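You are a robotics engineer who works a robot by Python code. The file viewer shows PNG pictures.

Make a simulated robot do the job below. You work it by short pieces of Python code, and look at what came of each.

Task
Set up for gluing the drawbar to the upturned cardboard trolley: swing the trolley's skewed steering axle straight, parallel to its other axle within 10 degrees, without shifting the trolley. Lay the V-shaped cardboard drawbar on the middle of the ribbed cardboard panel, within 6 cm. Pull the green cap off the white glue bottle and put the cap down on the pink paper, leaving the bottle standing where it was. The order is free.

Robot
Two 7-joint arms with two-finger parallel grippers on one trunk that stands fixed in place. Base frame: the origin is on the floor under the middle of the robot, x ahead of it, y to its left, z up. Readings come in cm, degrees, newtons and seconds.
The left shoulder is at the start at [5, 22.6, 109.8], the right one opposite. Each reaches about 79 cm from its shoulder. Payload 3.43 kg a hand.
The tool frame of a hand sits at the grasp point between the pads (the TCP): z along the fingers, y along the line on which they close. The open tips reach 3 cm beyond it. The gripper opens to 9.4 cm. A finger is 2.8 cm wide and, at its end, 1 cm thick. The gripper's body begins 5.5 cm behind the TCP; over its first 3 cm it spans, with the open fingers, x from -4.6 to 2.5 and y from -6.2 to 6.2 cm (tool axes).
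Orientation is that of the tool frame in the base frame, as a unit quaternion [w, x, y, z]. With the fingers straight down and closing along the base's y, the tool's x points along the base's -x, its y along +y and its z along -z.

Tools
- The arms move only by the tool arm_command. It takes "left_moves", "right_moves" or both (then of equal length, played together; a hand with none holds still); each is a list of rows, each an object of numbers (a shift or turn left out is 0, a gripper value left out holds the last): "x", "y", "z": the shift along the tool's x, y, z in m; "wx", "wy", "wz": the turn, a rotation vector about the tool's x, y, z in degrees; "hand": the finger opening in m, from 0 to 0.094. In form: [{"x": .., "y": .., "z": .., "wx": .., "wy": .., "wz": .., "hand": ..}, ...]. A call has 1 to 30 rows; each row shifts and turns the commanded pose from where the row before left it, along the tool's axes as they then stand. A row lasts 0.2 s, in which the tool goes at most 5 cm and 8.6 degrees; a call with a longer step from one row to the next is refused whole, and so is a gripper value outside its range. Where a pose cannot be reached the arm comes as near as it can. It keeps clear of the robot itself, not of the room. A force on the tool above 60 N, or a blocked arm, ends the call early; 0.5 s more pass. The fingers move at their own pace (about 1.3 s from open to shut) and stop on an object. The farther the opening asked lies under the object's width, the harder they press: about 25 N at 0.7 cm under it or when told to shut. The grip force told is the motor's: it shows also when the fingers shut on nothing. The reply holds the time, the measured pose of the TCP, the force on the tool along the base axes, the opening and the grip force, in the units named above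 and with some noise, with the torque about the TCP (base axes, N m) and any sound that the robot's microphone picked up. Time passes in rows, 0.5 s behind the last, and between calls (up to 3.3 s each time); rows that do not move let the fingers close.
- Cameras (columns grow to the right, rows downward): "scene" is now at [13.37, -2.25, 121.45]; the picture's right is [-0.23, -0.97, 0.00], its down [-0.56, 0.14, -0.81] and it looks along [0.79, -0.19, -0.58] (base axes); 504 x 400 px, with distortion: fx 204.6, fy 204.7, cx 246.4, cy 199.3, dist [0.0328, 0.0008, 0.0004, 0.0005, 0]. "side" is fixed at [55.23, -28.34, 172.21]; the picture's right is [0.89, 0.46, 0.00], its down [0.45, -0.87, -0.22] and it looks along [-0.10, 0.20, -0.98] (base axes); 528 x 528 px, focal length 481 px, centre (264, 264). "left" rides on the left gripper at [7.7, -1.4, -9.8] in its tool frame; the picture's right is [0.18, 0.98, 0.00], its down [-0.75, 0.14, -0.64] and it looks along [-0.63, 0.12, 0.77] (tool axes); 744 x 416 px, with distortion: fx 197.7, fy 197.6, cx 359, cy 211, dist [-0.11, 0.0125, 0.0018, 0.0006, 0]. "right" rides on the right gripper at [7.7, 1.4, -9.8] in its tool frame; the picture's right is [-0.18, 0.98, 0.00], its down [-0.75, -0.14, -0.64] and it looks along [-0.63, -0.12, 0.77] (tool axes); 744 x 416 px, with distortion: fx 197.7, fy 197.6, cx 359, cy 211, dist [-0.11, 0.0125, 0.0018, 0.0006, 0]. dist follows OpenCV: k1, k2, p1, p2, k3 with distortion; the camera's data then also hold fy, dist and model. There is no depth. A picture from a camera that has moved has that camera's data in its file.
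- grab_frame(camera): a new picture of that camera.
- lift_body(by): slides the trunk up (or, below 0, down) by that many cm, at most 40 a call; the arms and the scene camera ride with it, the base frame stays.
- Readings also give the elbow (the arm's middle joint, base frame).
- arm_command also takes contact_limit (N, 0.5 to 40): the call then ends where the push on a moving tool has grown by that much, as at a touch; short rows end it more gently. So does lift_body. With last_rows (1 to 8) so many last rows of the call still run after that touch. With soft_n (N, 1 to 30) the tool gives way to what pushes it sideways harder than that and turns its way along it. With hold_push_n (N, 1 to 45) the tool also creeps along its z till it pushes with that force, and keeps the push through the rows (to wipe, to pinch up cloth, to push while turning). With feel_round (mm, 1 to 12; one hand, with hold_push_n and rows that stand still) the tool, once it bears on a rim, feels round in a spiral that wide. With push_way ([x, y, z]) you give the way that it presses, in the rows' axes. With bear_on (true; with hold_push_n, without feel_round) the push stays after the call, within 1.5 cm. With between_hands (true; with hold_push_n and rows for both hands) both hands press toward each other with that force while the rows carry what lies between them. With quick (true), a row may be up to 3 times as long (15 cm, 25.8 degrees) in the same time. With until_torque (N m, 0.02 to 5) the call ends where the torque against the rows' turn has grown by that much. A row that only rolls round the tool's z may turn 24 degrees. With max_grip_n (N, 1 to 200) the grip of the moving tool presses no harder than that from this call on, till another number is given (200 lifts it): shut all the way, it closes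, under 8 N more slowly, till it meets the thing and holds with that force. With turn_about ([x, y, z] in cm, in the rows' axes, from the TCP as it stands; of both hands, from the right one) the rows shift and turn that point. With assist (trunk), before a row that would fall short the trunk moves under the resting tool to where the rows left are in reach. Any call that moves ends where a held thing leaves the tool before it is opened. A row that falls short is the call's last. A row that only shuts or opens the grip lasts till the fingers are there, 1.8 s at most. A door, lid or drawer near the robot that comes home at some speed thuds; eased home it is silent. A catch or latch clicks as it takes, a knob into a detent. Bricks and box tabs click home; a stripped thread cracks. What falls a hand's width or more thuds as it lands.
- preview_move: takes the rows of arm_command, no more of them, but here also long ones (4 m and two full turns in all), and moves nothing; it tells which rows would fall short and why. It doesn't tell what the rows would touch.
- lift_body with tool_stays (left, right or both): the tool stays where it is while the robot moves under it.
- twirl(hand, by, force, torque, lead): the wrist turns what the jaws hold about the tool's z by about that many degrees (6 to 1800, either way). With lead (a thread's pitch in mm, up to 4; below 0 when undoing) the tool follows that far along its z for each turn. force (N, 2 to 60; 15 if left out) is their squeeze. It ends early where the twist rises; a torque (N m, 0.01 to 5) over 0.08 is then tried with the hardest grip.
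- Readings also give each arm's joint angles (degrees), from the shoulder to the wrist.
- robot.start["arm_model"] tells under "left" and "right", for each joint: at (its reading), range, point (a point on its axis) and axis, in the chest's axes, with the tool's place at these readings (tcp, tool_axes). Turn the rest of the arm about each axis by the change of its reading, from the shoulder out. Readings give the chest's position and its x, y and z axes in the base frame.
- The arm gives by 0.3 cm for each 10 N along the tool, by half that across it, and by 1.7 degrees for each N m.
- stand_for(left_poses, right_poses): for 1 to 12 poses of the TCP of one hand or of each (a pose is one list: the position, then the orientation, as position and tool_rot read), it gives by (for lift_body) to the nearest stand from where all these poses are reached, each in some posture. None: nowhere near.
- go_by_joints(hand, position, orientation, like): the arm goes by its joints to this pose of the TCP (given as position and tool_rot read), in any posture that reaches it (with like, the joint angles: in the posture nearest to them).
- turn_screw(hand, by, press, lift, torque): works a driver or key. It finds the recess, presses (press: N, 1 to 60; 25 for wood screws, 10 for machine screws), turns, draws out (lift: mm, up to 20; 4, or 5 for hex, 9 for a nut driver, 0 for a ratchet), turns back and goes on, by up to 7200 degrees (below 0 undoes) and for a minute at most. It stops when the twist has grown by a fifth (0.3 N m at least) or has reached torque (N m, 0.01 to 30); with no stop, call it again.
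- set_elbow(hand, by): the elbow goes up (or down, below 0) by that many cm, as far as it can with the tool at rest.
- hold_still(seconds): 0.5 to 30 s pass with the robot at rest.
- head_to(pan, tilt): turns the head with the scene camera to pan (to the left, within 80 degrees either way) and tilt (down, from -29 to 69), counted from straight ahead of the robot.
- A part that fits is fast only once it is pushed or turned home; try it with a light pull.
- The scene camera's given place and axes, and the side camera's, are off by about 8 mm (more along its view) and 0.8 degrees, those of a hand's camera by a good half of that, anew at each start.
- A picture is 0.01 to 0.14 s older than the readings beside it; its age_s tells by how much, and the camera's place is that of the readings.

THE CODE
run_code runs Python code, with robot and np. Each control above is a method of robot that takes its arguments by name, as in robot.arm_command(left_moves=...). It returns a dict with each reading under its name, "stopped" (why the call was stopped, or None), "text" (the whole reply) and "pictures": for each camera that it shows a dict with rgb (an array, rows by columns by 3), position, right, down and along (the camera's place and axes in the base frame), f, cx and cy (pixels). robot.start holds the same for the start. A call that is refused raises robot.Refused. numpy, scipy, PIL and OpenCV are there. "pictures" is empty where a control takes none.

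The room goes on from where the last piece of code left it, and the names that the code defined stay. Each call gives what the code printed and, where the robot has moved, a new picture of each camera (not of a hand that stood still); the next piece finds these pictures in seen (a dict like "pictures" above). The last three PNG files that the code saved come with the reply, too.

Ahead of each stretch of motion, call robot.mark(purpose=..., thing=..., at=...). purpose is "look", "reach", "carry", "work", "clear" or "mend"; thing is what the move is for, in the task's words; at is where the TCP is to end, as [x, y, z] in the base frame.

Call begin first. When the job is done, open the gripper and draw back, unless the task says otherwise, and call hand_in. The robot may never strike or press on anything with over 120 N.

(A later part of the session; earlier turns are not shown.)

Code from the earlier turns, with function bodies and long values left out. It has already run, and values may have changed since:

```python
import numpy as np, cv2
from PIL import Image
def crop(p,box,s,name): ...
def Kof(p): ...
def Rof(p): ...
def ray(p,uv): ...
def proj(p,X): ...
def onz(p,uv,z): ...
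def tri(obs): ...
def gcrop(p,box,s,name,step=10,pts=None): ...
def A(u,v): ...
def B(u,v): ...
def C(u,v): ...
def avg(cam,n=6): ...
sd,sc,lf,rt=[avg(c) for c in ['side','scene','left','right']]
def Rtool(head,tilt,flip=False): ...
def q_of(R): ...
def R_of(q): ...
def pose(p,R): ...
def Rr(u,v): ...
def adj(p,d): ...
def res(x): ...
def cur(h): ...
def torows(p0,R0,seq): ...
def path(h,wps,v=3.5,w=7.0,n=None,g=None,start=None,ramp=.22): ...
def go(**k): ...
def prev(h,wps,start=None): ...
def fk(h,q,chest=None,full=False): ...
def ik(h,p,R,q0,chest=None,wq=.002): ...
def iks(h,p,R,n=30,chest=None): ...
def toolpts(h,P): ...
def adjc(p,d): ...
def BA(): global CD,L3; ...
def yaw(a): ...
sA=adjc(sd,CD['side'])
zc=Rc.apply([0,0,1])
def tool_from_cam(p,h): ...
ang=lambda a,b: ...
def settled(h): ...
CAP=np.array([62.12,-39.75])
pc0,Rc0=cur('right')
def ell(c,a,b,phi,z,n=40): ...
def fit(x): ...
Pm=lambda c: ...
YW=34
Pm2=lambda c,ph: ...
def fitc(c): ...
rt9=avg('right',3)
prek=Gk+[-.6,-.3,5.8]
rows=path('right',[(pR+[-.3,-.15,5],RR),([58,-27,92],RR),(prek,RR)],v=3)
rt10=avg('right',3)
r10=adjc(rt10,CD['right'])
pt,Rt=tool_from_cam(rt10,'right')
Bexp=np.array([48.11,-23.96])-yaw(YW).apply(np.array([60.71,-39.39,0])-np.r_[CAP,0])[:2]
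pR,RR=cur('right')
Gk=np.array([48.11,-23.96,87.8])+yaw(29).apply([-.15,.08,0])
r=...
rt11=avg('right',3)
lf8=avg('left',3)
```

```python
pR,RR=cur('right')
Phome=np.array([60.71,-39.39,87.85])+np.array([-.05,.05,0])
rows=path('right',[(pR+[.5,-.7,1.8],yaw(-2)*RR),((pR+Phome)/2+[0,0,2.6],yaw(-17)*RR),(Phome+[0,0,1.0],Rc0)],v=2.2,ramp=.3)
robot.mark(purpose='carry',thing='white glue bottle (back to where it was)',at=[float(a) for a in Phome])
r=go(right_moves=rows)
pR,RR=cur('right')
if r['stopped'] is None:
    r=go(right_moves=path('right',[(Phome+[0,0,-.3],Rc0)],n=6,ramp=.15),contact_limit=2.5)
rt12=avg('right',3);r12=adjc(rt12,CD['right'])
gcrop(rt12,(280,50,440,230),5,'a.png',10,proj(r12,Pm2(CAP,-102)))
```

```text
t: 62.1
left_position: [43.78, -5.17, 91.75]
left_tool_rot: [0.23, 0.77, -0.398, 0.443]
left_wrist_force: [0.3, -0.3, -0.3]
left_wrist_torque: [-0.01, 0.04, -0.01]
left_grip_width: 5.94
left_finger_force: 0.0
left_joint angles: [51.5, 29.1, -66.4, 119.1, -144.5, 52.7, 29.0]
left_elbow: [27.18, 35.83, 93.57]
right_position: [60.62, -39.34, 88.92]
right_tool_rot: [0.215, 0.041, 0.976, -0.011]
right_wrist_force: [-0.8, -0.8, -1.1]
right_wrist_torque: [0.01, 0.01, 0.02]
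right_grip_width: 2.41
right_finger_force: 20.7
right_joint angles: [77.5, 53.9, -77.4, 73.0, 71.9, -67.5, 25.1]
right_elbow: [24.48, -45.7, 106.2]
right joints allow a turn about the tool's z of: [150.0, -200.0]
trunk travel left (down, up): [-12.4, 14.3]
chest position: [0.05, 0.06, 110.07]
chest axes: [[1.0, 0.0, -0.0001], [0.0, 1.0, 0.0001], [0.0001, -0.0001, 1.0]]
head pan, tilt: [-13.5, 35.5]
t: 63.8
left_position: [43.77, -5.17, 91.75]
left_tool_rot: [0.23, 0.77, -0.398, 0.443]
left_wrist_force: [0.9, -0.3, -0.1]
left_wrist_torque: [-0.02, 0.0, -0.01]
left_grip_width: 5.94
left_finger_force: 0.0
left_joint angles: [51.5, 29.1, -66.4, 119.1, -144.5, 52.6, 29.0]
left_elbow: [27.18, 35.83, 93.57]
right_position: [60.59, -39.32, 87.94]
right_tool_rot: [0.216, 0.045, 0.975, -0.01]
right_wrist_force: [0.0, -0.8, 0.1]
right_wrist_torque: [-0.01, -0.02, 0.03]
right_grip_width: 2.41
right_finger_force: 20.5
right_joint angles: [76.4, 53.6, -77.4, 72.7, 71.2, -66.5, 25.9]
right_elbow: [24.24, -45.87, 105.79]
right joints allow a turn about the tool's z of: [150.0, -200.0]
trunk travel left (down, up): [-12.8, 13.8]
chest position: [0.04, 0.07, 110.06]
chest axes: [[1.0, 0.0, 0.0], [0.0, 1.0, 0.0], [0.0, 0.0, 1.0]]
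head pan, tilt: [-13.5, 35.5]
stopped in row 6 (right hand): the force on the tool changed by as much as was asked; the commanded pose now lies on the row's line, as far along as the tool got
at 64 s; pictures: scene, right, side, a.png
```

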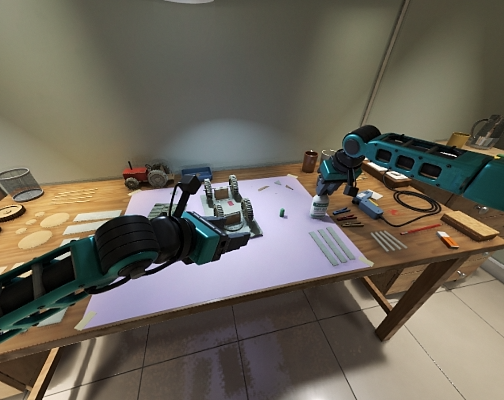

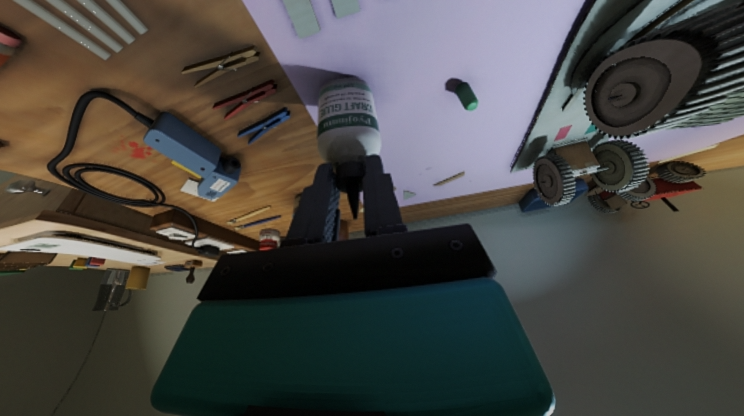

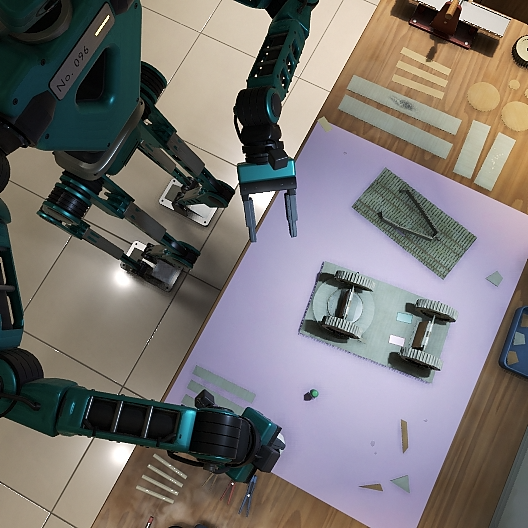

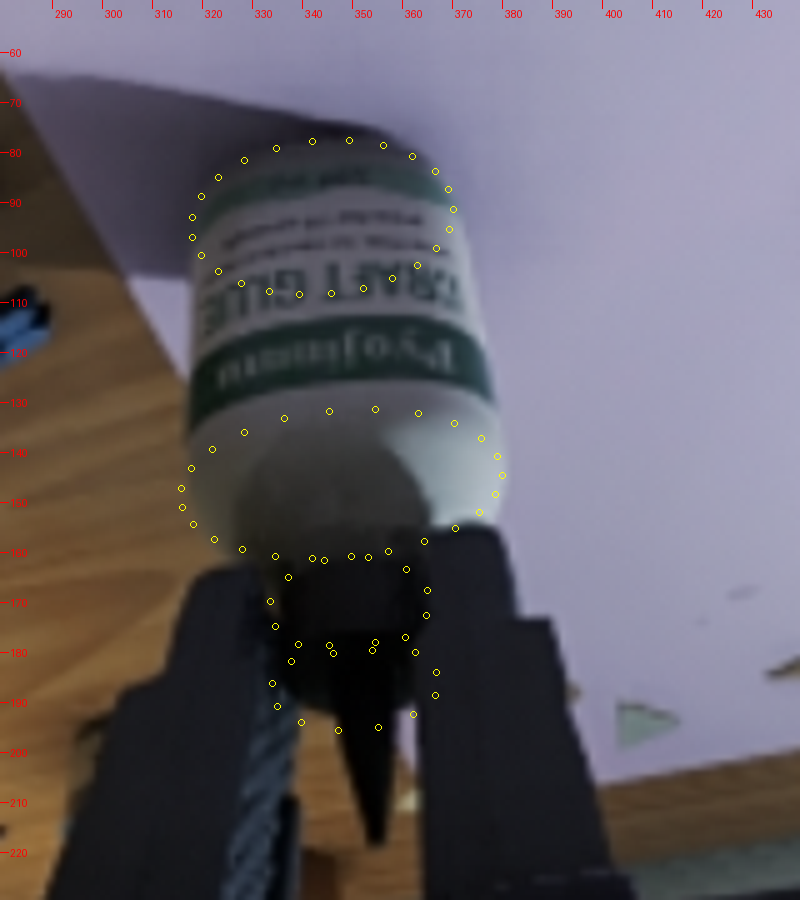

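```python
pR,RR=cur('right')
end=np.array([48,-39,101.])
robot.mark(purpose='clear',thing='white glue bottle',at=[float(a) for a in end])
r=go(right_moves=[dict(hand=.05)]*3+path('right',[(pR-7*zc,RR),(end,RR)],v=3),max_grip_n=200)
sde=avg('side',5)
im=[Image.fromarray(p['rgb']).crop((170,150,500,500)).resize((726,770),Image.BICUBIC) for p in (sd,sde)]
o=Image.new('RGB',(1452,770));o.paste(im[0],(0,0));o.paste(im[1],(726,0));o.save('a.png')
rte=avg('right',3);re_=adjc(rte,CD['right'])
lfe=avg('left',3);le_=adjc(lfe,CD['left'])
gcrop(lfe,(70,20,450,335),3.4,'b.png',20)
for nm,(u,v) in dict(steer=((357.5,272),(344.2,318.5)),rear=((438.3,301),(423.3,349))).items(): print(nm,ang(onz(sA,u,81),onz(sA,v,81)))
print('bar centre',np.mean([onz(sA,uv,76.4) for uv in [(406,189.5),(381,216.5),(436,231.5),(431,238)]],0),'panel centre',np.mean([onz(sA,uv,75.2) for uv in [(385,166.5),(351,206),(443,279.3),(476.5,237)]],0))
```

```text
t: 67.3
left_position: [43.77, -5.17, 91.76]
left_tool_rot: [0.23, 0.77, -0.398, 0.443]
left_wrist_force: [0.3, -0.2, 1.1]
left_wrist_torque: [0.0, -0.02, -0.01]
left_grip_width: 5.94
left_finger_force: 0.1
left_joint angles: [51.5, 29.1, -66.4, 119.1, -144.5, 52.6, 29.0]
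left_elbow: [27.18, 35.83, 93.57]
right_position: [47.83, -39.05, 100.85]
right_tool_rot: [0.216, 0.045, 0.975, -0.01]
right_wrist_force: [-0.4, 1.2, -0.1]
right_wrist_torque: [0.0, 0.03, 0.01]
right_grip_width: 5.0
right_finger_force: 0.1
right_joint angles: [84.6, 74.7, -68.5, 106.2, 78.4, -85.8, 35.4]
right_elbow: [14.89, -51.62, 110.03]
right joints allow a turn about the tool's z of: [130.0, -200.0]
trunk travel left (down, up): [-12.8, 13.8]
chest position: [0.04, 0.07, 110.07]
chest axes: [[1.0, 0.0, 0.0], [0.0, 1.0, 0.0], [0.0, 0.0, 1.0]]
head pan, tilt: [-13.5, 35.5]
steer 99.71090757668362
rear 96.31086021104564
bar centre [67.53 13.32 76.4 ] panel centre [67.9 13.3 75.2]
at 67 s; pictures: scene, right, side, a.png, b.png
```

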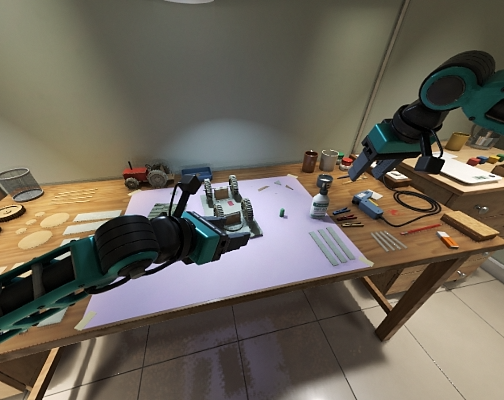

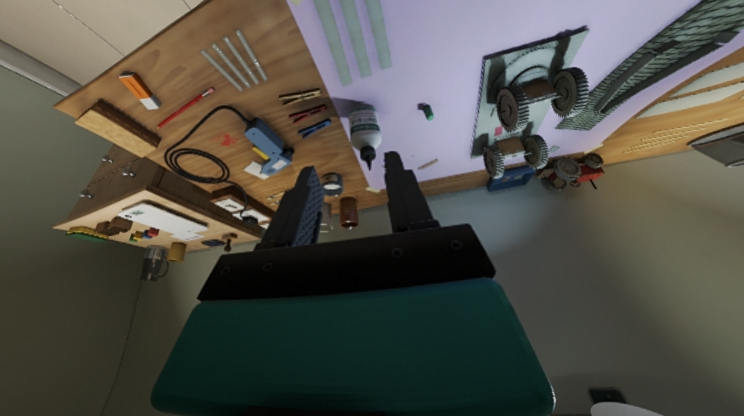

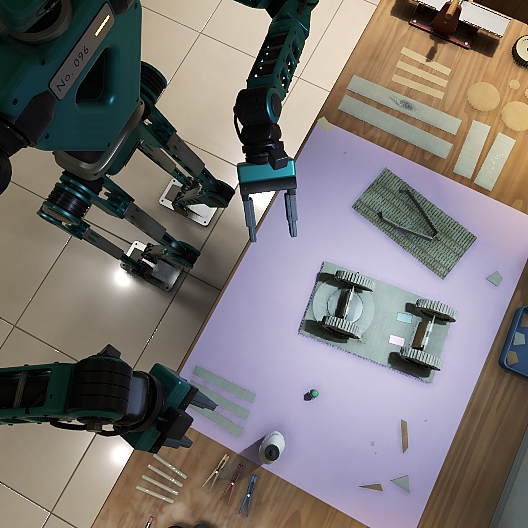

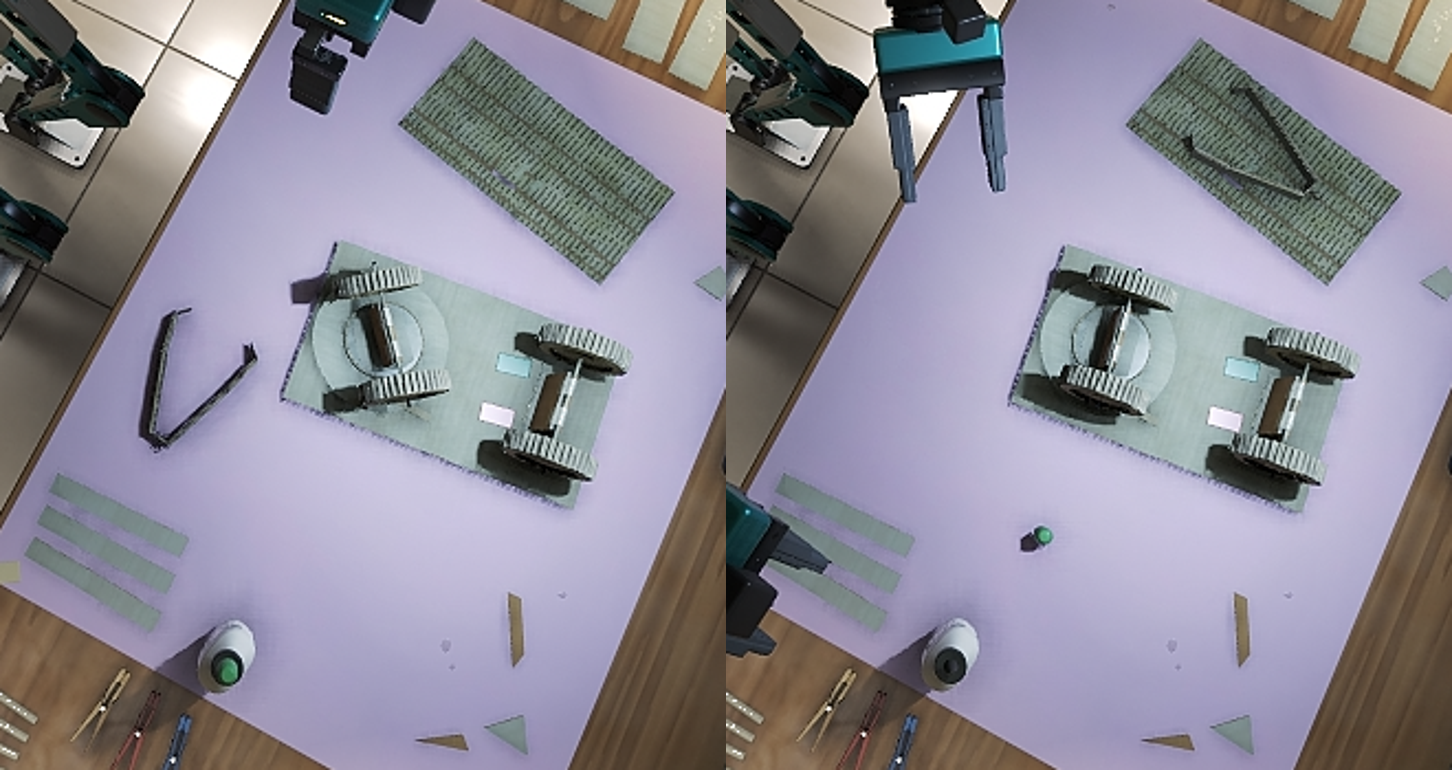

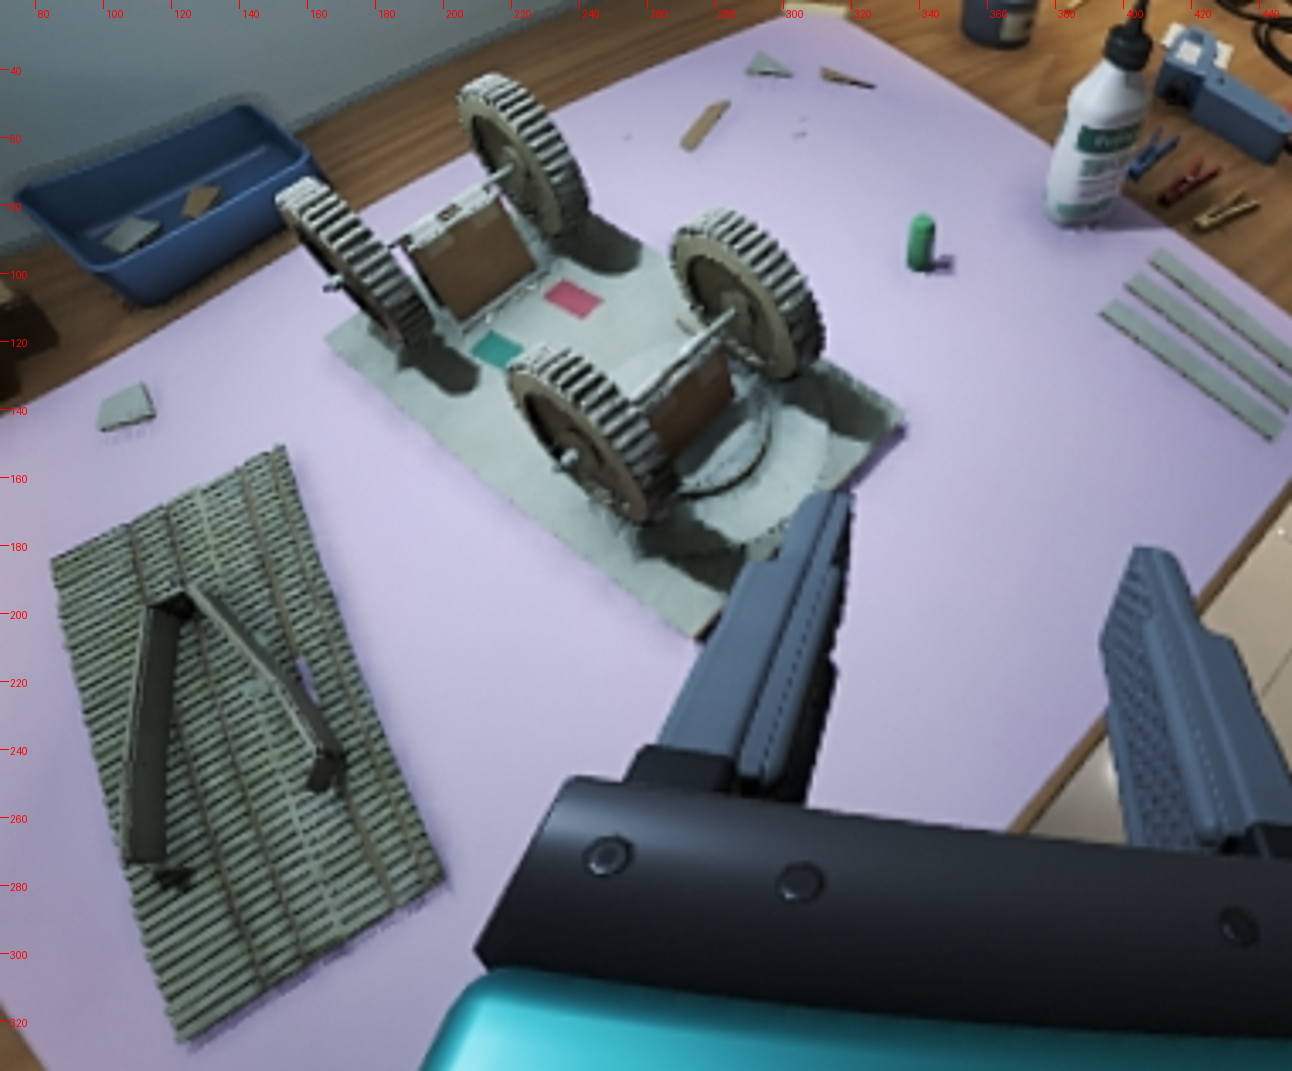

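```python
E=lambda u,v:(70+u/3.4-.5,20+v/3.4-.5)
print('steer',ang(onz(le_,E(560,463),81),onz(le_,E(733,312),81)),'rear',ang(onz(le_,E(328,287),81),onz(le_,E(513,168),81)))
print('trolley corner shift',onz(sA,(324,260.5),75.4)-onz(sA,(323.5,258.7),75.4))
print('cap',onz(le_,E(919,265),75))
```

```text
steer 98.12632880477436 rear 95.21277600406634
trolley corner shift [ 0.26 -0.29  0.  ]
cap [ 64.57 -27.38  75.  ]
at 67 s; pictures: none, as the robot has not moved
```

Request:
hand_in()

```text
Handed in.
```

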